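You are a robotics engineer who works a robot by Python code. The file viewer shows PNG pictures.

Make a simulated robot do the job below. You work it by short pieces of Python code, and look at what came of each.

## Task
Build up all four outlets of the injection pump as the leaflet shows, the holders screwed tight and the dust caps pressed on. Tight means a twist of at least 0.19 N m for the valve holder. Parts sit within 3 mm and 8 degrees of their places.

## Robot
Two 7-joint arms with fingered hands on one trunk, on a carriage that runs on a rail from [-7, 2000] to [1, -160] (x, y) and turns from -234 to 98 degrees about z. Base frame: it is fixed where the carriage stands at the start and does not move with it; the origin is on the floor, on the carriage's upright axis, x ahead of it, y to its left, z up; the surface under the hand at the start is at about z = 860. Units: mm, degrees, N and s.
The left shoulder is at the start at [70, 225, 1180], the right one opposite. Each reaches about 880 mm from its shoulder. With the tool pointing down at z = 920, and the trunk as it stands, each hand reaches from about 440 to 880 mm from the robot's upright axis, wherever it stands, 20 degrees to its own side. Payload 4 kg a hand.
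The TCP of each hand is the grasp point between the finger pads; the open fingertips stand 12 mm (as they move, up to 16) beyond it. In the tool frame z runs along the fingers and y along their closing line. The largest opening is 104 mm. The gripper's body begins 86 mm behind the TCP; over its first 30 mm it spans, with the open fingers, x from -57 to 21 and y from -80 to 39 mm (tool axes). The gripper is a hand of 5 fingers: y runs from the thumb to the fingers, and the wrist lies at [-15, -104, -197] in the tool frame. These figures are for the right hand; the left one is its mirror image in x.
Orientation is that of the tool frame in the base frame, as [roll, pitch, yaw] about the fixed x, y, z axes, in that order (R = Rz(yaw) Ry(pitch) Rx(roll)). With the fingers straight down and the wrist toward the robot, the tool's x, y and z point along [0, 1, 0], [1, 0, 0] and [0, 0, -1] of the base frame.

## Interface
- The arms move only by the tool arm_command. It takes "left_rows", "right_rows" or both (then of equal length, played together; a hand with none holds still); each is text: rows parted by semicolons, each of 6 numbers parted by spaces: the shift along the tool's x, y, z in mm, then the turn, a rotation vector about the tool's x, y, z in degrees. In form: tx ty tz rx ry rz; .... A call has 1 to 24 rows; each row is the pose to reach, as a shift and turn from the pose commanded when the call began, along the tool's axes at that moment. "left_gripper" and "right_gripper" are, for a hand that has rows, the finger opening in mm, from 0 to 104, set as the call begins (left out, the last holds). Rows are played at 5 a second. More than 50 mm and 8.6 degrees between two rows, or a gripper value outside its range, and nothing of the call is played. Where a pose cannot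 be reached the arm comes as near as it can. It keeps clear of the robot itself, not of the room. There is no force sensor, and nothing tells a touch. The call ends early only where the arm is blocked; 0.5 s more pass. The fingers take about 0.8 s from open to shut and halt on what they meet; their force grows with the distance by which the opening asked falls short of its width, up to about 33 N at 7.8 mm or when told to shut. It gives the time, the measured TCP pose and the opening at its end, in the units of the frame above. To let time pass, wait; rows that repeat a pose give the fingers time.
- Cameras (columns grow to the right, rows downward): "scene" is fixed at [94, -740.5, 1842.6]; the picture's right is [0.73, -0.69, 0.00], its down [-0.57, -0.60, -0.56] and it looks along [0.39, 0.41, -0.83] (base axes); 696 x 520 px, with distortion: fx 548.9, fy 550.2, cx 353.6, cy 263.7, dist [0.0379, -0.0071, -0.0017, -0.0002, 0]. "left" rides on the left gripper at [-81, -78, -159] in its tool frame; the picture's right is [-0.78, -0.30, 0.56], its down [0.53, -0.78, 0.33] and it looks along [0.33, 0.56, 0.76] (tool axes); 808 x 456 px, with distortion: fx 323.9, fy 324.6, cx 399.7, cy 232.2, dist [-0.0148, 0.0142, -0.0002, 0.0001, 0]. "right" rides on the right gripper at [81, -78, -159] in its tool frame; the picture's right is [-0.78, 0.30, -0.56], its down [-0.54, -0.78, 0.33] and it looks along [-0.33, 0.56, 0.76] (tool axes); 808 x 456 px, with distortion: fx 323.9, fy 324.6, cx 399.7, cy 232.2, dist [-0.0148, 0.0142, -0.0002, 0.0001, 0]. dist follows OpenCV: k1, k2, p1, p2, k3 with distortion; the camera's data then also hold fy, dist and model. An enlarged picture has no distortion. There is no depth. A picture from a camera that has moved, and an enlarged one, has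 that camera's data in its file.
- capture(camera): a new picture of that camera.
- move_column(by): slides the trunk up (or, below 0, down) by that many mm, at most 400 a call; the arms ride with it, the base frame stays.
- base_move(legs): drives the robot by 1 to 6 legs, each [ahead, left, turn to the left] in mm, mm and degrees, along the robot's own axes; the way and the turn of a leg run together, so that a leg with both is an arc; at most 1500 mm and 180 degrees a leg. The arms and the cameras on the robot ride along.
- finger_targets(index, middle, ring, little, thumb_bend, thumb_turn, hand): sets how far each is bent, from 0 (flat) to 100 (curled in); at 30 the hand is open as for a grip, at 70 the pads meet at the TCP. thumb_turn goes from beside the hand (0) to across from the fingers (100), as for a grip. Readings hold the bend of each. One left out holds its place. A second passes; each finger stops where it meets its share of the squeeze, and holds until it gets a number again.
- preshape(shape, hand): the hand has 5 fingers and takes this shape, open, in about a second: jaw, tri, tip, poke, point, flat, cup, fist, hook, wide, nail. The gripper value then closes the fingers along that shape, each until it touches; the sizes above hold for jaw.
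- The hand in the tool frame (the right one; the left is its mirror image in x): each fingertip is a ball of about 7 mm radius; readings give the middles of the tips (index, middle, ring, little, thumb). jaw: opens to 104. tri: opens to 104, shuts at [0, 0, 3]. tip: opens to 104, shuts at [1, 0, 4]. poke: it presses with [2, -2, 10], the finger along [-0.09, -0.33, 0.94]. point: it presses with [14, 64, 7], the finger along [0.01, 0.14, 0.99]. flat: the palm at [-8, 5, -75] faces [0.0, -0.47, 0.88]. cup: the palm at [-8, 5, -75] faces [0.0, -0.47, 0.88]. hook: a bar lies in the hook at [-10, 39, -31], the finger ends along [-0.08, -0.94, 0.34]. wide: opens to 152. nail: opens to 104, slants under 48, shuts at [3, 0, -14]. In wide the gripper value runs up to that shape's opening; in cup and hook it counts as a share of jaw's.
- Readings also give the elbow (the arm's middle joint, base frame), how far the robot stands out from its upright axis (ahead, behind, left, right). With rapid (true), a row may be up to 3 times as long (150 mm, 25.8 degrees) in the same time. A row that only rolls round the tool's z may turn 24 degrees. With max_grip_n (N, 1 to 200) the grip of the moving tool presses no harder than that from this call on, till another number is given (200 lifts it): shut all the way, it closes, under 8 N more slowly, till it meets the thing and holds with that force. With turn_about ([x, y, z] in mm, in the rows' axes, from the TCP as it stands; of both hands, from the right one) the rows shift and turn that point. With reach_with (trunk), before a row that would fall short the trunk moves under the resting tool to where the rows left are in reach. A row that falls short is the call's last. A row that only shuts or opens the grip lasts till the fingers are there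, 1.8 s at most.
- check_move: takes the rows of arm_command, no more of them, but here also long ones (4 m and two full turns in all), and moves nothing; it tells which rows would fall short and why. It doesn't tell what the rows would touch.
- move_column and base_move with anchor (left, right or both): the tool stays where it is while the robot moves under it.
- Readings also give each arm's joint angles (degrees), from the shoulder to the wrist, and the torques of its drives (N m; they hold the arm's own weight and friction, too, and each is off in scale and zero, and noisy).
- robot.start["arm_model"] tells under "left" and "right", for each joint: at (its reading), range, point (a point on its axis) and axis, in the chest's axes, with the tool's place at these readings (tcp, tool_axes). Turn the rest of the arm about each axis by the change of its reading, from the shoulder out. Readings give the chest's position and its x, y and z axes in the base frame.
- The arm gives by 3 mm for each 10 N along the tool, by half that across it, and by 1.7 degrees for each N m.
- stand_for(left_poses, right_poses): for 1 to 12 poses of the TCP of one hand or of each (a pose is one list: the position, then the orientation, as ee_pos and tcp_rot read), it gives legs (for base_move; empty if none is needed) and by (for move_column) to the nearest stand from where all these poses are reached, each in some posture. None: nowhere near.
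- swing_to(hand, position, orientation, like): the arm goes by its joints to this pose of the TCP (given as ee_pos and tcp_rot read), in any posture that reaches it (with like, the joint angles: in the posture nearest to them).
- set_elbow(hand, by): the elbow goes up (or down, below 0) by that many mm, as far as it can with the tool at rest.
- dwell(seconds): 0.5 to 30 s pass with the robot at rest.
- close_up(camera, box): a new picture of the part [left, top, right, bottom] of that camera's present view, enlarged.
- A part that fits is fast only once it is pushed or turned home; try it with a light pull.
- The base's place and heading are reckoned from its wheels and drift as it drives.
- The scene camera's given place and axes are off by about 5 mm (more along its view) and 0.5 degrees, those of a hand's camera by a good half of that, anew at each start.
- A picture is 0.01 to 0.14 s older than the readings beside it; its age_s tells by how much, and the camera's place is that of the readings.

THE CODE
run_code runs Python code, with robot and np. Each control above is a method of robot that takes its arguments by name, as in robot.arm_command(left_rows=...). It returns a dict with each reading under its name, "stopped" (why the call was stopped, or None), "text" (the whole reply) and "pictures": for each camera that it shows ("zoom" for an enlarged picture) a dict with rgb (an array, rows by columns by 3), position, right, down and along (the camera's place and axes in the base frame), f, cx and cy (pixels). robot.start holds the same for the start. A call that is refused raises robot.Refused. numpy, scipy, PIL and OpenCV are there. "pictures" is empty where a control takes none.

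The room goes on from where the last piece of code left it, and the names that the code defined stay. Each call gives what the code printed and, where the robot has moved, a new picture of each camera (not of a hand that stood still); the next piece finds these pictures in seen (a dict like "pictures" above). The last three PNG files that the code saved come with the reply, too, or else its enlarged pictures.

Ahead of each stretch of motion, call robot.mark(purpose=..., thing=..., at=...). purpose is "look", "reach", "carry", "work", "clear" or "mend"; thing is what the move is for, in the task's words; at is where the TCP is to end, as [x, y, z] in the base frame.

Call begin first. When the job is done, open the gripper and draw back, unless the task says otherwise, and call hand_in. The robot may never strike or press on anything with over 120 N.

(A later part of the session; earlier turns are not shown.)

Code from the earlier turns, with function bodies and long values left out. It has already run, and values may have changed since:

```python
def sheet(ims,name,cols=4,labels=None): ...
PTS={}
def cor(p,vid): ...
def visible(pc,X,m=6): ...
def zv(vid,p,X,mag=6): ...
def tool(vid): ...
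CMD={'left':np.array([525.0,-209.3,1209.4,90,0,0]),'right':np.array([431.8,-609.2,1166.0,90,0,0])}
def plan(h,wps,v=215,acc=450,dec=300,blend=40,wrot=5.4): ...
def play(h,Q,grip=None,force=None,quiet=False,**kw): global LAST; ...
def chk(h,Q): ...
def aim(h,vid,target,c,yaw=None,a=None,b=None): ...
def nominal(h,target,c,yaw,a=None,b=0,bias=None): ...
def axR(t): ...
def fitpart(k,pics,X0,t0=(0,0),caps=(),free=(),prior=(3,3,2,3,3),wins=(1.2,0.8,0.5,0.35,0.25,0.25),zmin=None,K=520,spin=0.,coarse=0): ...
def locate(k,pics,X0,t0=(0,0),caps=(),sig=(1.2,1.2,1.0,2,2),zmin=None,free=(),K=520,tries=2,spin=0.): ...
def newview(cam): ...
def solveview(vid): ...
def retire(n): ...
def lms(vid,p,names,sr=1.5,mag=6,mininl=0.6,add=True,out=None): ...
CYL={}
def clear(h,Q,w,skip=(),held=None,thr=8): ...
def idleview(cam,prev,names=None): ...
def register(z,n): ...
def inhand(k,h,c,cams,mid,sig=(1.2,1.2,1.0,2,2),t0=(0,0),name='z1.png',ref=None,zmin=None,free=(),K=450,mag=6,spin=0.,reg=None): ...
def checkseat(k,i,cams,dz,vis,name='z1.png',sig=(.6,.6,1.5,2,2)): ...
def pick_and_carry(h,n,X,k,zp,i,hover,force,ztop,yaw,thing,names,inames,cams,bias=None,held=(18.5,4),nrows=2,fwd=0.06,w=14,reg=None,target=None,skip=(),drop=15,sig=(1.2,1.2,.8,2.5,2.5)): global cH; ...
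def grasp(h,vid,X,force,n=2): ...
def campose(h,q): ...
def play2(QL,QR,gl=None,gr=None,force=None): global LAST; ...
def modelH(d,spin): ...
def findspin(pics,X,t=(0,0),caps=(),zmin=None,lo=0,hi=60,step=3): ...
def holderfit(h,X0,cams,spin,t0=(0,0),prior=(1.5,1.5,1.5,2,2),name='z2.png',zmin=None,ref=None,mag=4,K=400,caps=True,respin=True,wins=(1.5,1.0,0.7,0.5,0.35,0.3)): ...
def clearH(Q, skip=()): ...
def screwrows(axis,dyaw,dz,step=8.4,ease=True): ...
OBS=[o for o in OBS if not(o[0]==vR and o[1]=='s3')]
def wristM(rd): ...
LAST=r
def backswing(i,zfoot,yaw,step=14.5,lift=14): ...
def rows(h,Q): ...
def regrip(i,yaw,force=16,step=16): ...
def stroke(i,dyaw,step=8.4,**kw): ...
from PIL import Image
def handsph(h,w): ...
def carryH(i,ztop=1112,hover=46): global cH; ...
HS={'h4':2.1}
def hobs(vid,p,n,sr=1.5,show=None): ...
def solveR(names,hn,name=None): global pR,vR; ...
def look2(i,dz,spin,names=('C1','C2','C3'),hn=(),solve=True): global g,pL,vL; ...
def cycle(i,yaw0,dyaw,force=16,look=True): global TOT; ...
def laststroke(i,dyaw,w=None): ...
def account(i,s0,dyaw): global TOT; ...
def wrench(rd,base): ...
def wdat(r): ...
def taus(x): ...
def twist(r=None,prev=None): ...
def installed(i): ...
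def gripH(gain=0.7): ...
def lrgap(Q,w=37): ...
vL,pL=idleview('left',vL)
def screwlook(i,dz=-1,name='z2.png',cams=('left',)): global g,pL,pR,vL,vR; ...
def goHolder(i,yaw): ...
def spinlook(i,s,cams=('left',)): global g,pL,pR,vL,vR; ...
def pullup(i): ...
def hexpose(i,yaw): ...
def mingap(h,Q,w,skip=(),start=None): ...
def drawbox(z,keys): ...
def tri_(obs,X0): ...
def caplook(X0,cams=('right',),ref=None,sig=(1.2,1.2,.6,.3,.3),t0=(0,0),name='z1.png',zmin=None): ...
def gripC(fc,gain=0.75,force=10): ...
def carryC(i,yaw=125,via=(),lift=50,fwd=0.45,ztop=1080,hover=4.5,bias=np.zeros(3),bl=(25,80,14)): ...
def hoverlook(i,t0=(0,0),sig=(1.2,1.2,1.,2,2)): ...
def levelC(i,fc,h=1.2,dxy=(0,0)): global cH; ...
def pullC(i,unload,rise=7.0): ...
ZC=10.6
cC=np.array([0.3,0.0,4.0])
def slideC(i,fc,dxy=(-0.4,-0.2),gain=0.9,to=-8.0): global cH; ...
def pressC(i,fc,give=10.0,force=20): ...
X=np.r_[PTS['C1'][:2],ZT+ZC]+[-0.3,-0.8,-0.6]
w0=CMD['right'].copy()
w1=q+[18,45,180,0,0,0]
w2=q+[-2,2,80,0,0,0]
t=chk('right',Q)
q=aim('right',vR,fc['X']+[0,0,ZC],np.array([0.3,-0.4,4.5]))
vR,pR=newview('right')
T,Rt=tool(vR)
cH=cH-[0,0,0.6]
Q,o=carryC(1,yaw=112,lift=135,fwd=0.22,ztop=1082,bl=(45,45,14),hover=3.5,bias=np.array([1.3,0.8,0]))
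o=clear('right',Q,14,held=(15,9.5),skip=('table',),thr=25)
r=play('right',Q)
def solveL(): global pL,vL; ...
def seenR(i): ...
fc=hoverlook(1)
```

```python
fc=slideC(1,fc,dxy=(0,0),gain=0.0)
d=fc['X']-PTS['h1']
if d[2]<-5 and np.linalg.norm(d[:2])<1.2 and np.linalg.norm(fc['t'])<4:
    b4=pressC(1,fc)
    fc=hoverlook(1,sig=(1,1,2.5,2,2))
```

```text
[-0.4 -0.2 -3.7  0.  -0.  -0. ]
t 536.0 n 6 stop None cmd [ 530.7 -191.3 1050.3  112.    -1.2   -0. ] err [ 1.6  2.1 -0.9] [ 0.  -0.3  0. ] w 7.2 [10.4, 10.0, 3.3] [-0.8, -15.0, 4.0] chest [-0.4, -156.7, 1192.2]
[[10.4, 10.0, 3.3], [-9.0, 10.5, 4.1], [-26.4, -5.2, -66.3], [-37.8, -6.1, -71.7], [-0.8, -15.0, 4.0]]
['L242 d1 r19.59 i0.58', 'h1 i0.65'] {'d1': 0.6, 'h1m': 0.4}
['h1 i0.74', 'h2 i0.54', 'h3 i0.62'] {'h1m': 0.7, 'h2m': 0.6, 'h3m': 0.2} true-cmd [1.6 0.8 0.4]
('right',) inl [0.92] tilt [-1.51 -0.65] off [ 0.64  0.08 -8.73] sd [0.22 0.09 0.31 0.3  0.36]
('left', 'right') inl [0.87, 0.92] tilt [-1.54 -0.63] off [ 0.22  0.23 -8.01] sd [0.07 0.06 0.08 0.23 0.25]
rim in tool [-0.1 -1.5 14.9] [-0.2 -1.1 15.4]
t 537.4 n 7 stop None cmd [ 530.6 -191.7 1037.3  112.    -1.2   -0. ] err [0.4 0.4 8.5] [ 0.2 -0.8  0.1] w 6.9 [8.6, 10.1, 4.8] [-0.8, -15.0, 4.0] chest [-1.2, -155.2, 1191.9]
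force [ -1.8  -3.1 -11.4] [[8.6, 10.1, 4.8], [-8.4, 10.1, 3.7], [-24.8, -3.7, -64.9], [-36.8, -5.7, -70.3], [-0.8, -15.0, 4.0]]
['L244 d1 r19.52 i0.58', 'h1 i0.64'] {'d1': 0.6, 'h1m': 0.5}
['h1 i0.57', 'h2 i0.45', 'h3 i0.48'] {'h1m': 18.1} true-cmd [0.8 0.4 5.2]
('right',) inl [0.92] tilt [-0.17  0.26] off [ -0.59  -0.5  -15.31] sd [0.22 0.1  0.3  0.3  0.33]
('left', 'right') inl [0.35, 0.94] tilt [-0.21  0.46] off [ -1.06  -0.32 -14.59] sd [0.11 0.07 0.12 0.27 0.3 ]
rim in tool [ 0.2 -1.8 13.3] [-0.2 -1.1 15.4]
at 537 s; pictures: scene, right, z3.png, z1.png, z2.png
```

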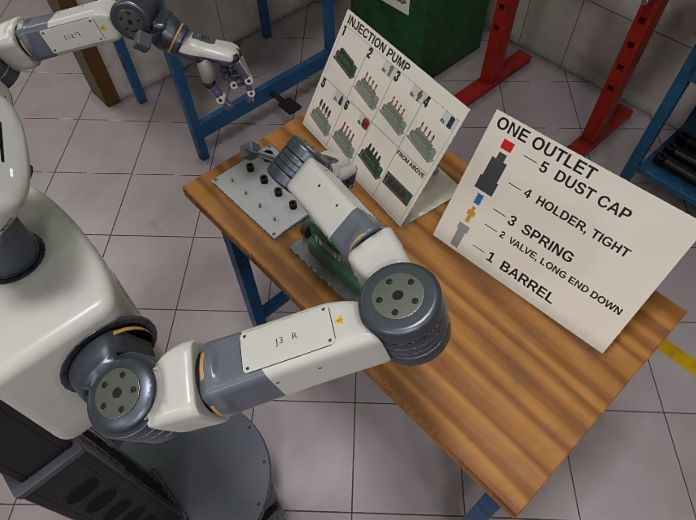

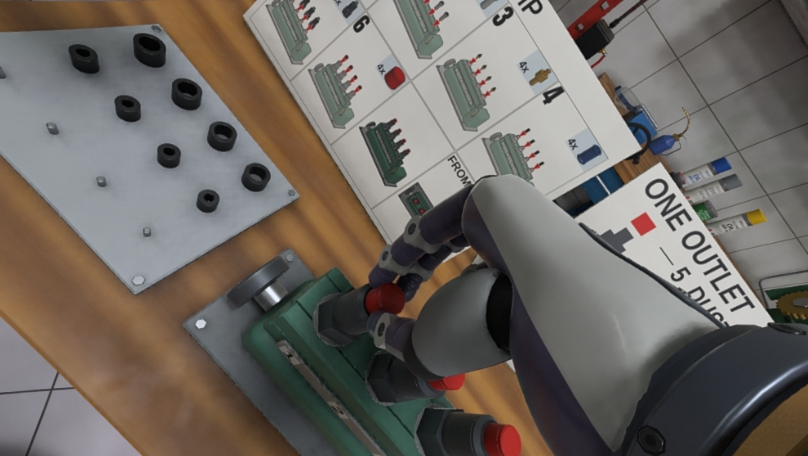

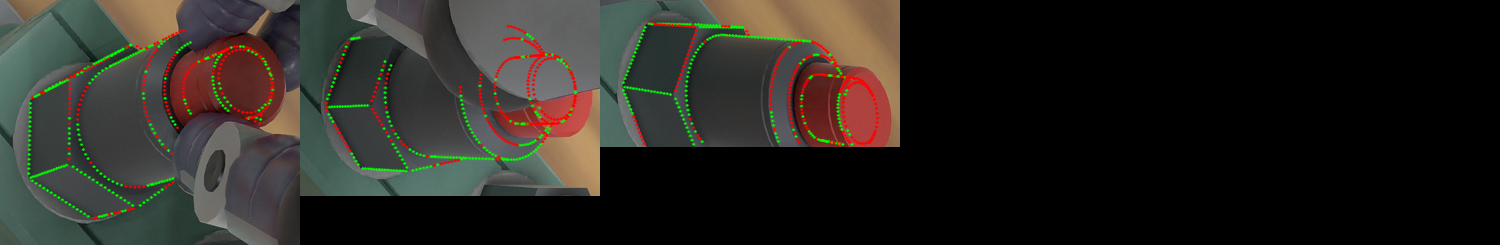

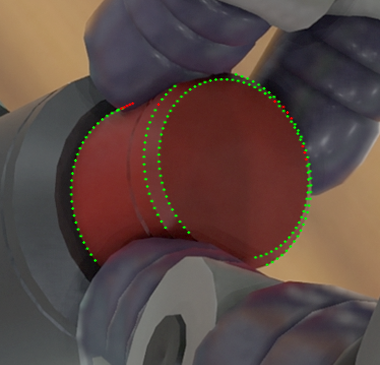

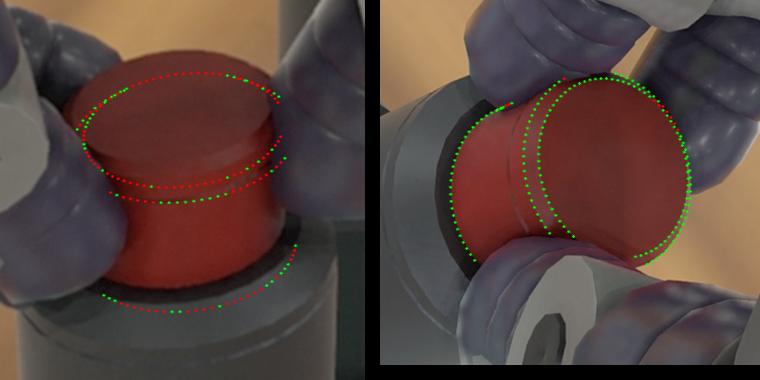

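```python
f=pullC(1,7.0,7.0); print(wrench(LAST,b4)[0][:3])
```

```text
t 539.5 n 5 stop None cmd [ 530.6 -191.7 1051.3  112.    -1.2   -0. ] err [ 1.3  0.6 -3.1] [ 0.  -0.3  0. ] w 8.3 [9.3, 10.3, 4.7] [0.5, -15.8, 2.5] chest [0.4, -156.3, 1190.6]
[-1.4  0.   0.1] [[9.3, 10.3, 4.7], [-9.0, 10.9, 4.1], [-25.0, -4.5, -61.6], [-35.9, -6.5, -67.7], [0.5, -15.8, 2.5]]
['L246 d1 r19.54 i0.47', 'h1 i0.69'] {'d1': 0.9, 'h1m': 0.8}
['h1 i0.72', 'h2 i0.54', 'h3 i0.65'] {'h1m': 0.6, 'h2m': 0.1, 'h3m': 0.8} true-cmd [ 1.9  0.8 -2.4]
('left', 'right') inl [0.95, 0.92] tilt [ 0.14 -0.05] off [  0.05   0.02 -11.07] sd [0.07 0.06 0.08 0.23 0.28]
rim in tool [ 0.2 -1.7 16.2]
[-1.  -3.1  6.2]
at 540 s; pictures: scene, z2.png
```

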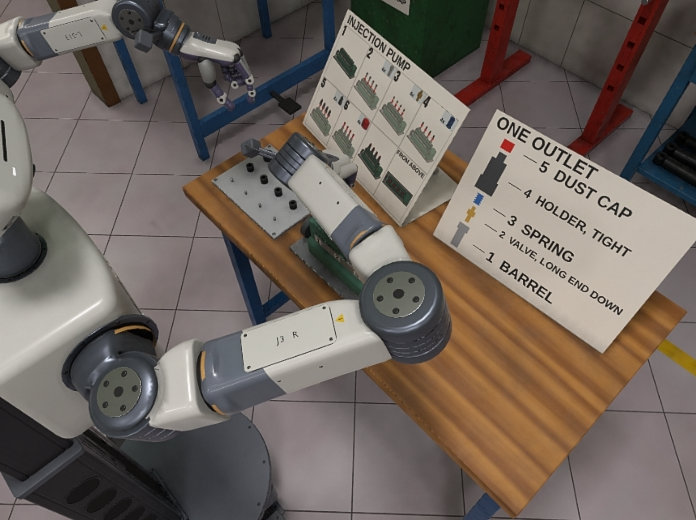

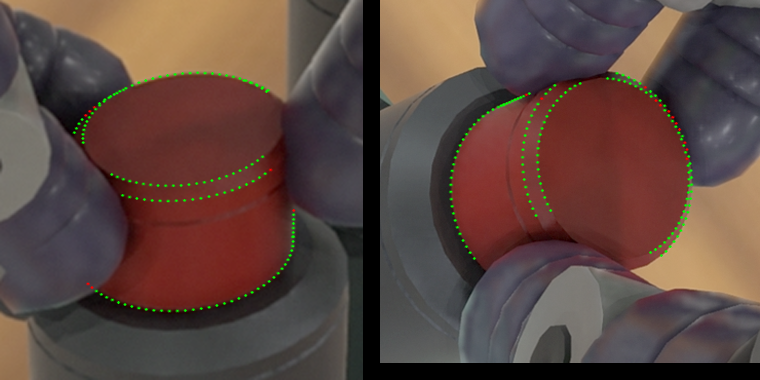

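```python
CYL['nip1']=(PTS['o1'][:2],9.5,1030,1048); CAPPED={1,2,3,4}
w0=CMD['right'].copy(); w0[2]=1100
q=np.array([455,-290,1150,125,-1.2,0.])
Q=plan('right',[w0,q],blend=[30]); Q=np.vstack([CMD['right'],Q]); t=chk('right',Q); assert t.startswith('every'),t
clear('right',Q,60,thr=15)
robot.mark(purpose='clear',thing='dust cap',at=Q[-1,:3].tolist())
r=play('right',Q,grip=60)
solveL(); _,pS=newview('scene'); vR,pR=newview('right')
ims=[]
for i in (1,2,3,4):
    z=zv(vL,pL,PTS['h%d'%i]+[0,0,-4],6)
    f=locate('C',[z],PTS['h%d'%i]+[0,0,-11],sig=(.1,.1,1.2,1.,1.),K=300)
    with np.printoptions(precision=2): print(i,'cap off',f['X']-PTS['h%d'%i],'tilt',f['t'],f['inl'])
    ims+=f['ims']
sheet(ims,'z1.png',4)
Image.fromarray(zv(vL,pL,np.array([531,-265,1005.]),2.6)['rgb']).save('z2.png')
```

```text
clearance: []
t 542.8 n 8 stop None cmd [ 455.  -290.  1150.   125.    -1.2    0. ] err [0.8 1.5 0.9] [-0.1 -0.2  0.1] w 59.5 [8.9, 37.1, 3.9] [-0.3, -37.3, 3.7] chest [0.8, -156.5, 1192.0]
['L248 d1 r19.51 i0.57', 'h1 i0.69'] {'d1': 0.8, 'h1m': 0.5}
1 cap off [ -0.02  -0.03 -11.27] tilt [ 0.11 -0.17] [0.93]
2 cap off [ -0.12  -0.08 -11.24] tilt [-0.05 -0.11] [0.93]
3 cap off [ -0.26  -0.11 -11.12] tilt [-0.11 -0.09] [0.94]
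4 cap off [ -0.22  -0.13 -11.17] tilt [ 0.07 -0.39] [0.87]
at 543 s; pictures: scene, right, z1.png, z2.png
```

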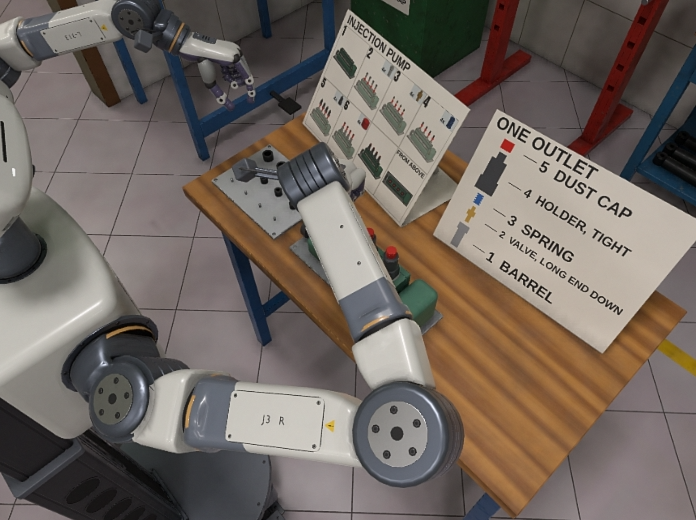

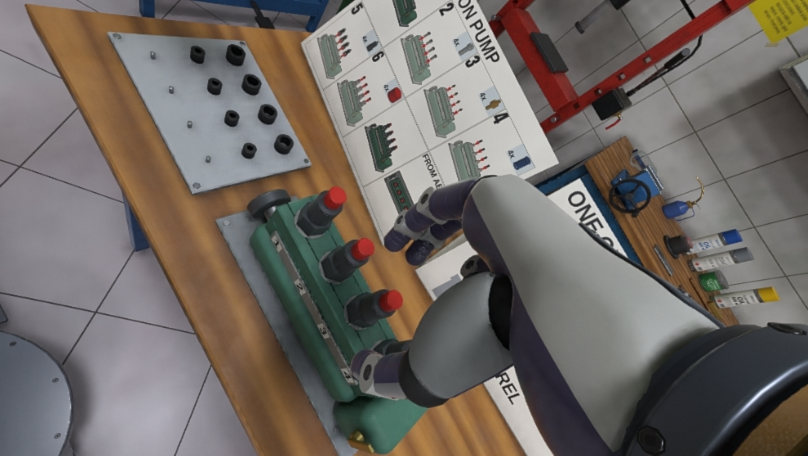

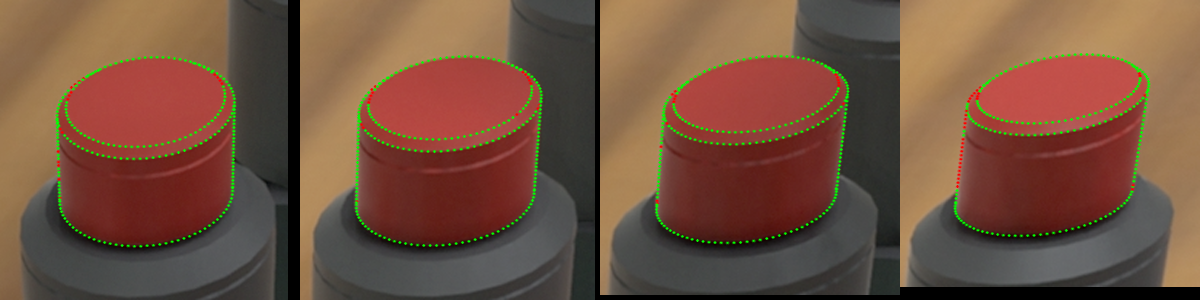

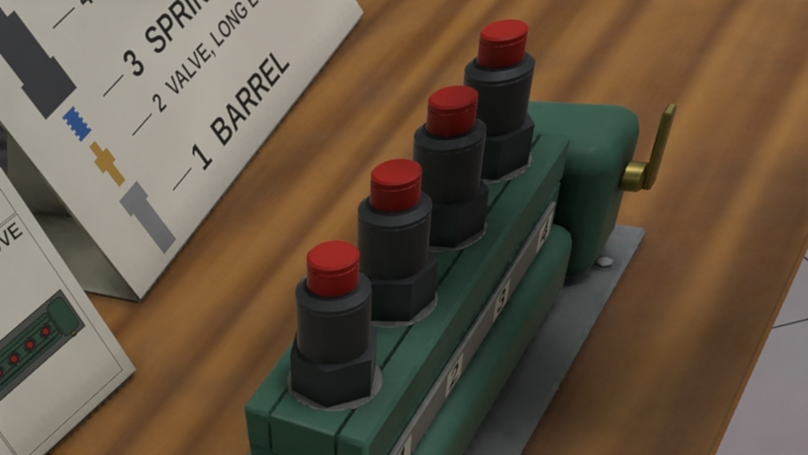

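```python
ims=[]
for i in (1,2,3,4):
    z=zv(vL,pL,PTS['o%d'%i]+[0,0,20],6)
    f=fitpart('H',[z],PTS['o%d'%i]+[0,0,-9.45],(0,0),prior=(.1,.1,1.,.1,.1),wins=(0.7,0.5,0.35,0.3),spin=HS['h%d'%i],K=300)
    print(i,'depth %.2f'%(f['X'][2]-PTS['o%d'%i][2]),'spin %.1f was %.1f'%(f['spin'],HS['h%d'%i]),f['inl']); ims+=f['ims']
sheet(ims,'z1.png',4)
print(LAST['left_gripper_width'],LAST['right_gripper_width'],LAST['left_ee_pos'],LAST['right_ee_pos'])
```

```text
1 depth -9.41 spin 46.6 was 46.4 [np.float64(0.65)]
2 depth -9.50 spin 17.9 was 18.3 [np.float64(0.64)]
3 depth -9.43 spin 9.6 was 9.7 [np.float64(0.59)]
4 depth -9.48 spin 2.2 was 2.1 [np.float64(0.61)]
25.8 59.5 [518.3, 45.3, 1139.3] [455.8, -288.5, 1150.9]
at 543 s; pictures: z1.png
```

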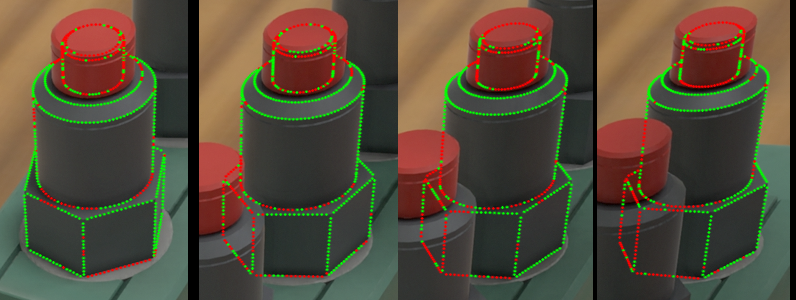

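Request:
hand_in()

```text
Handed in.
```

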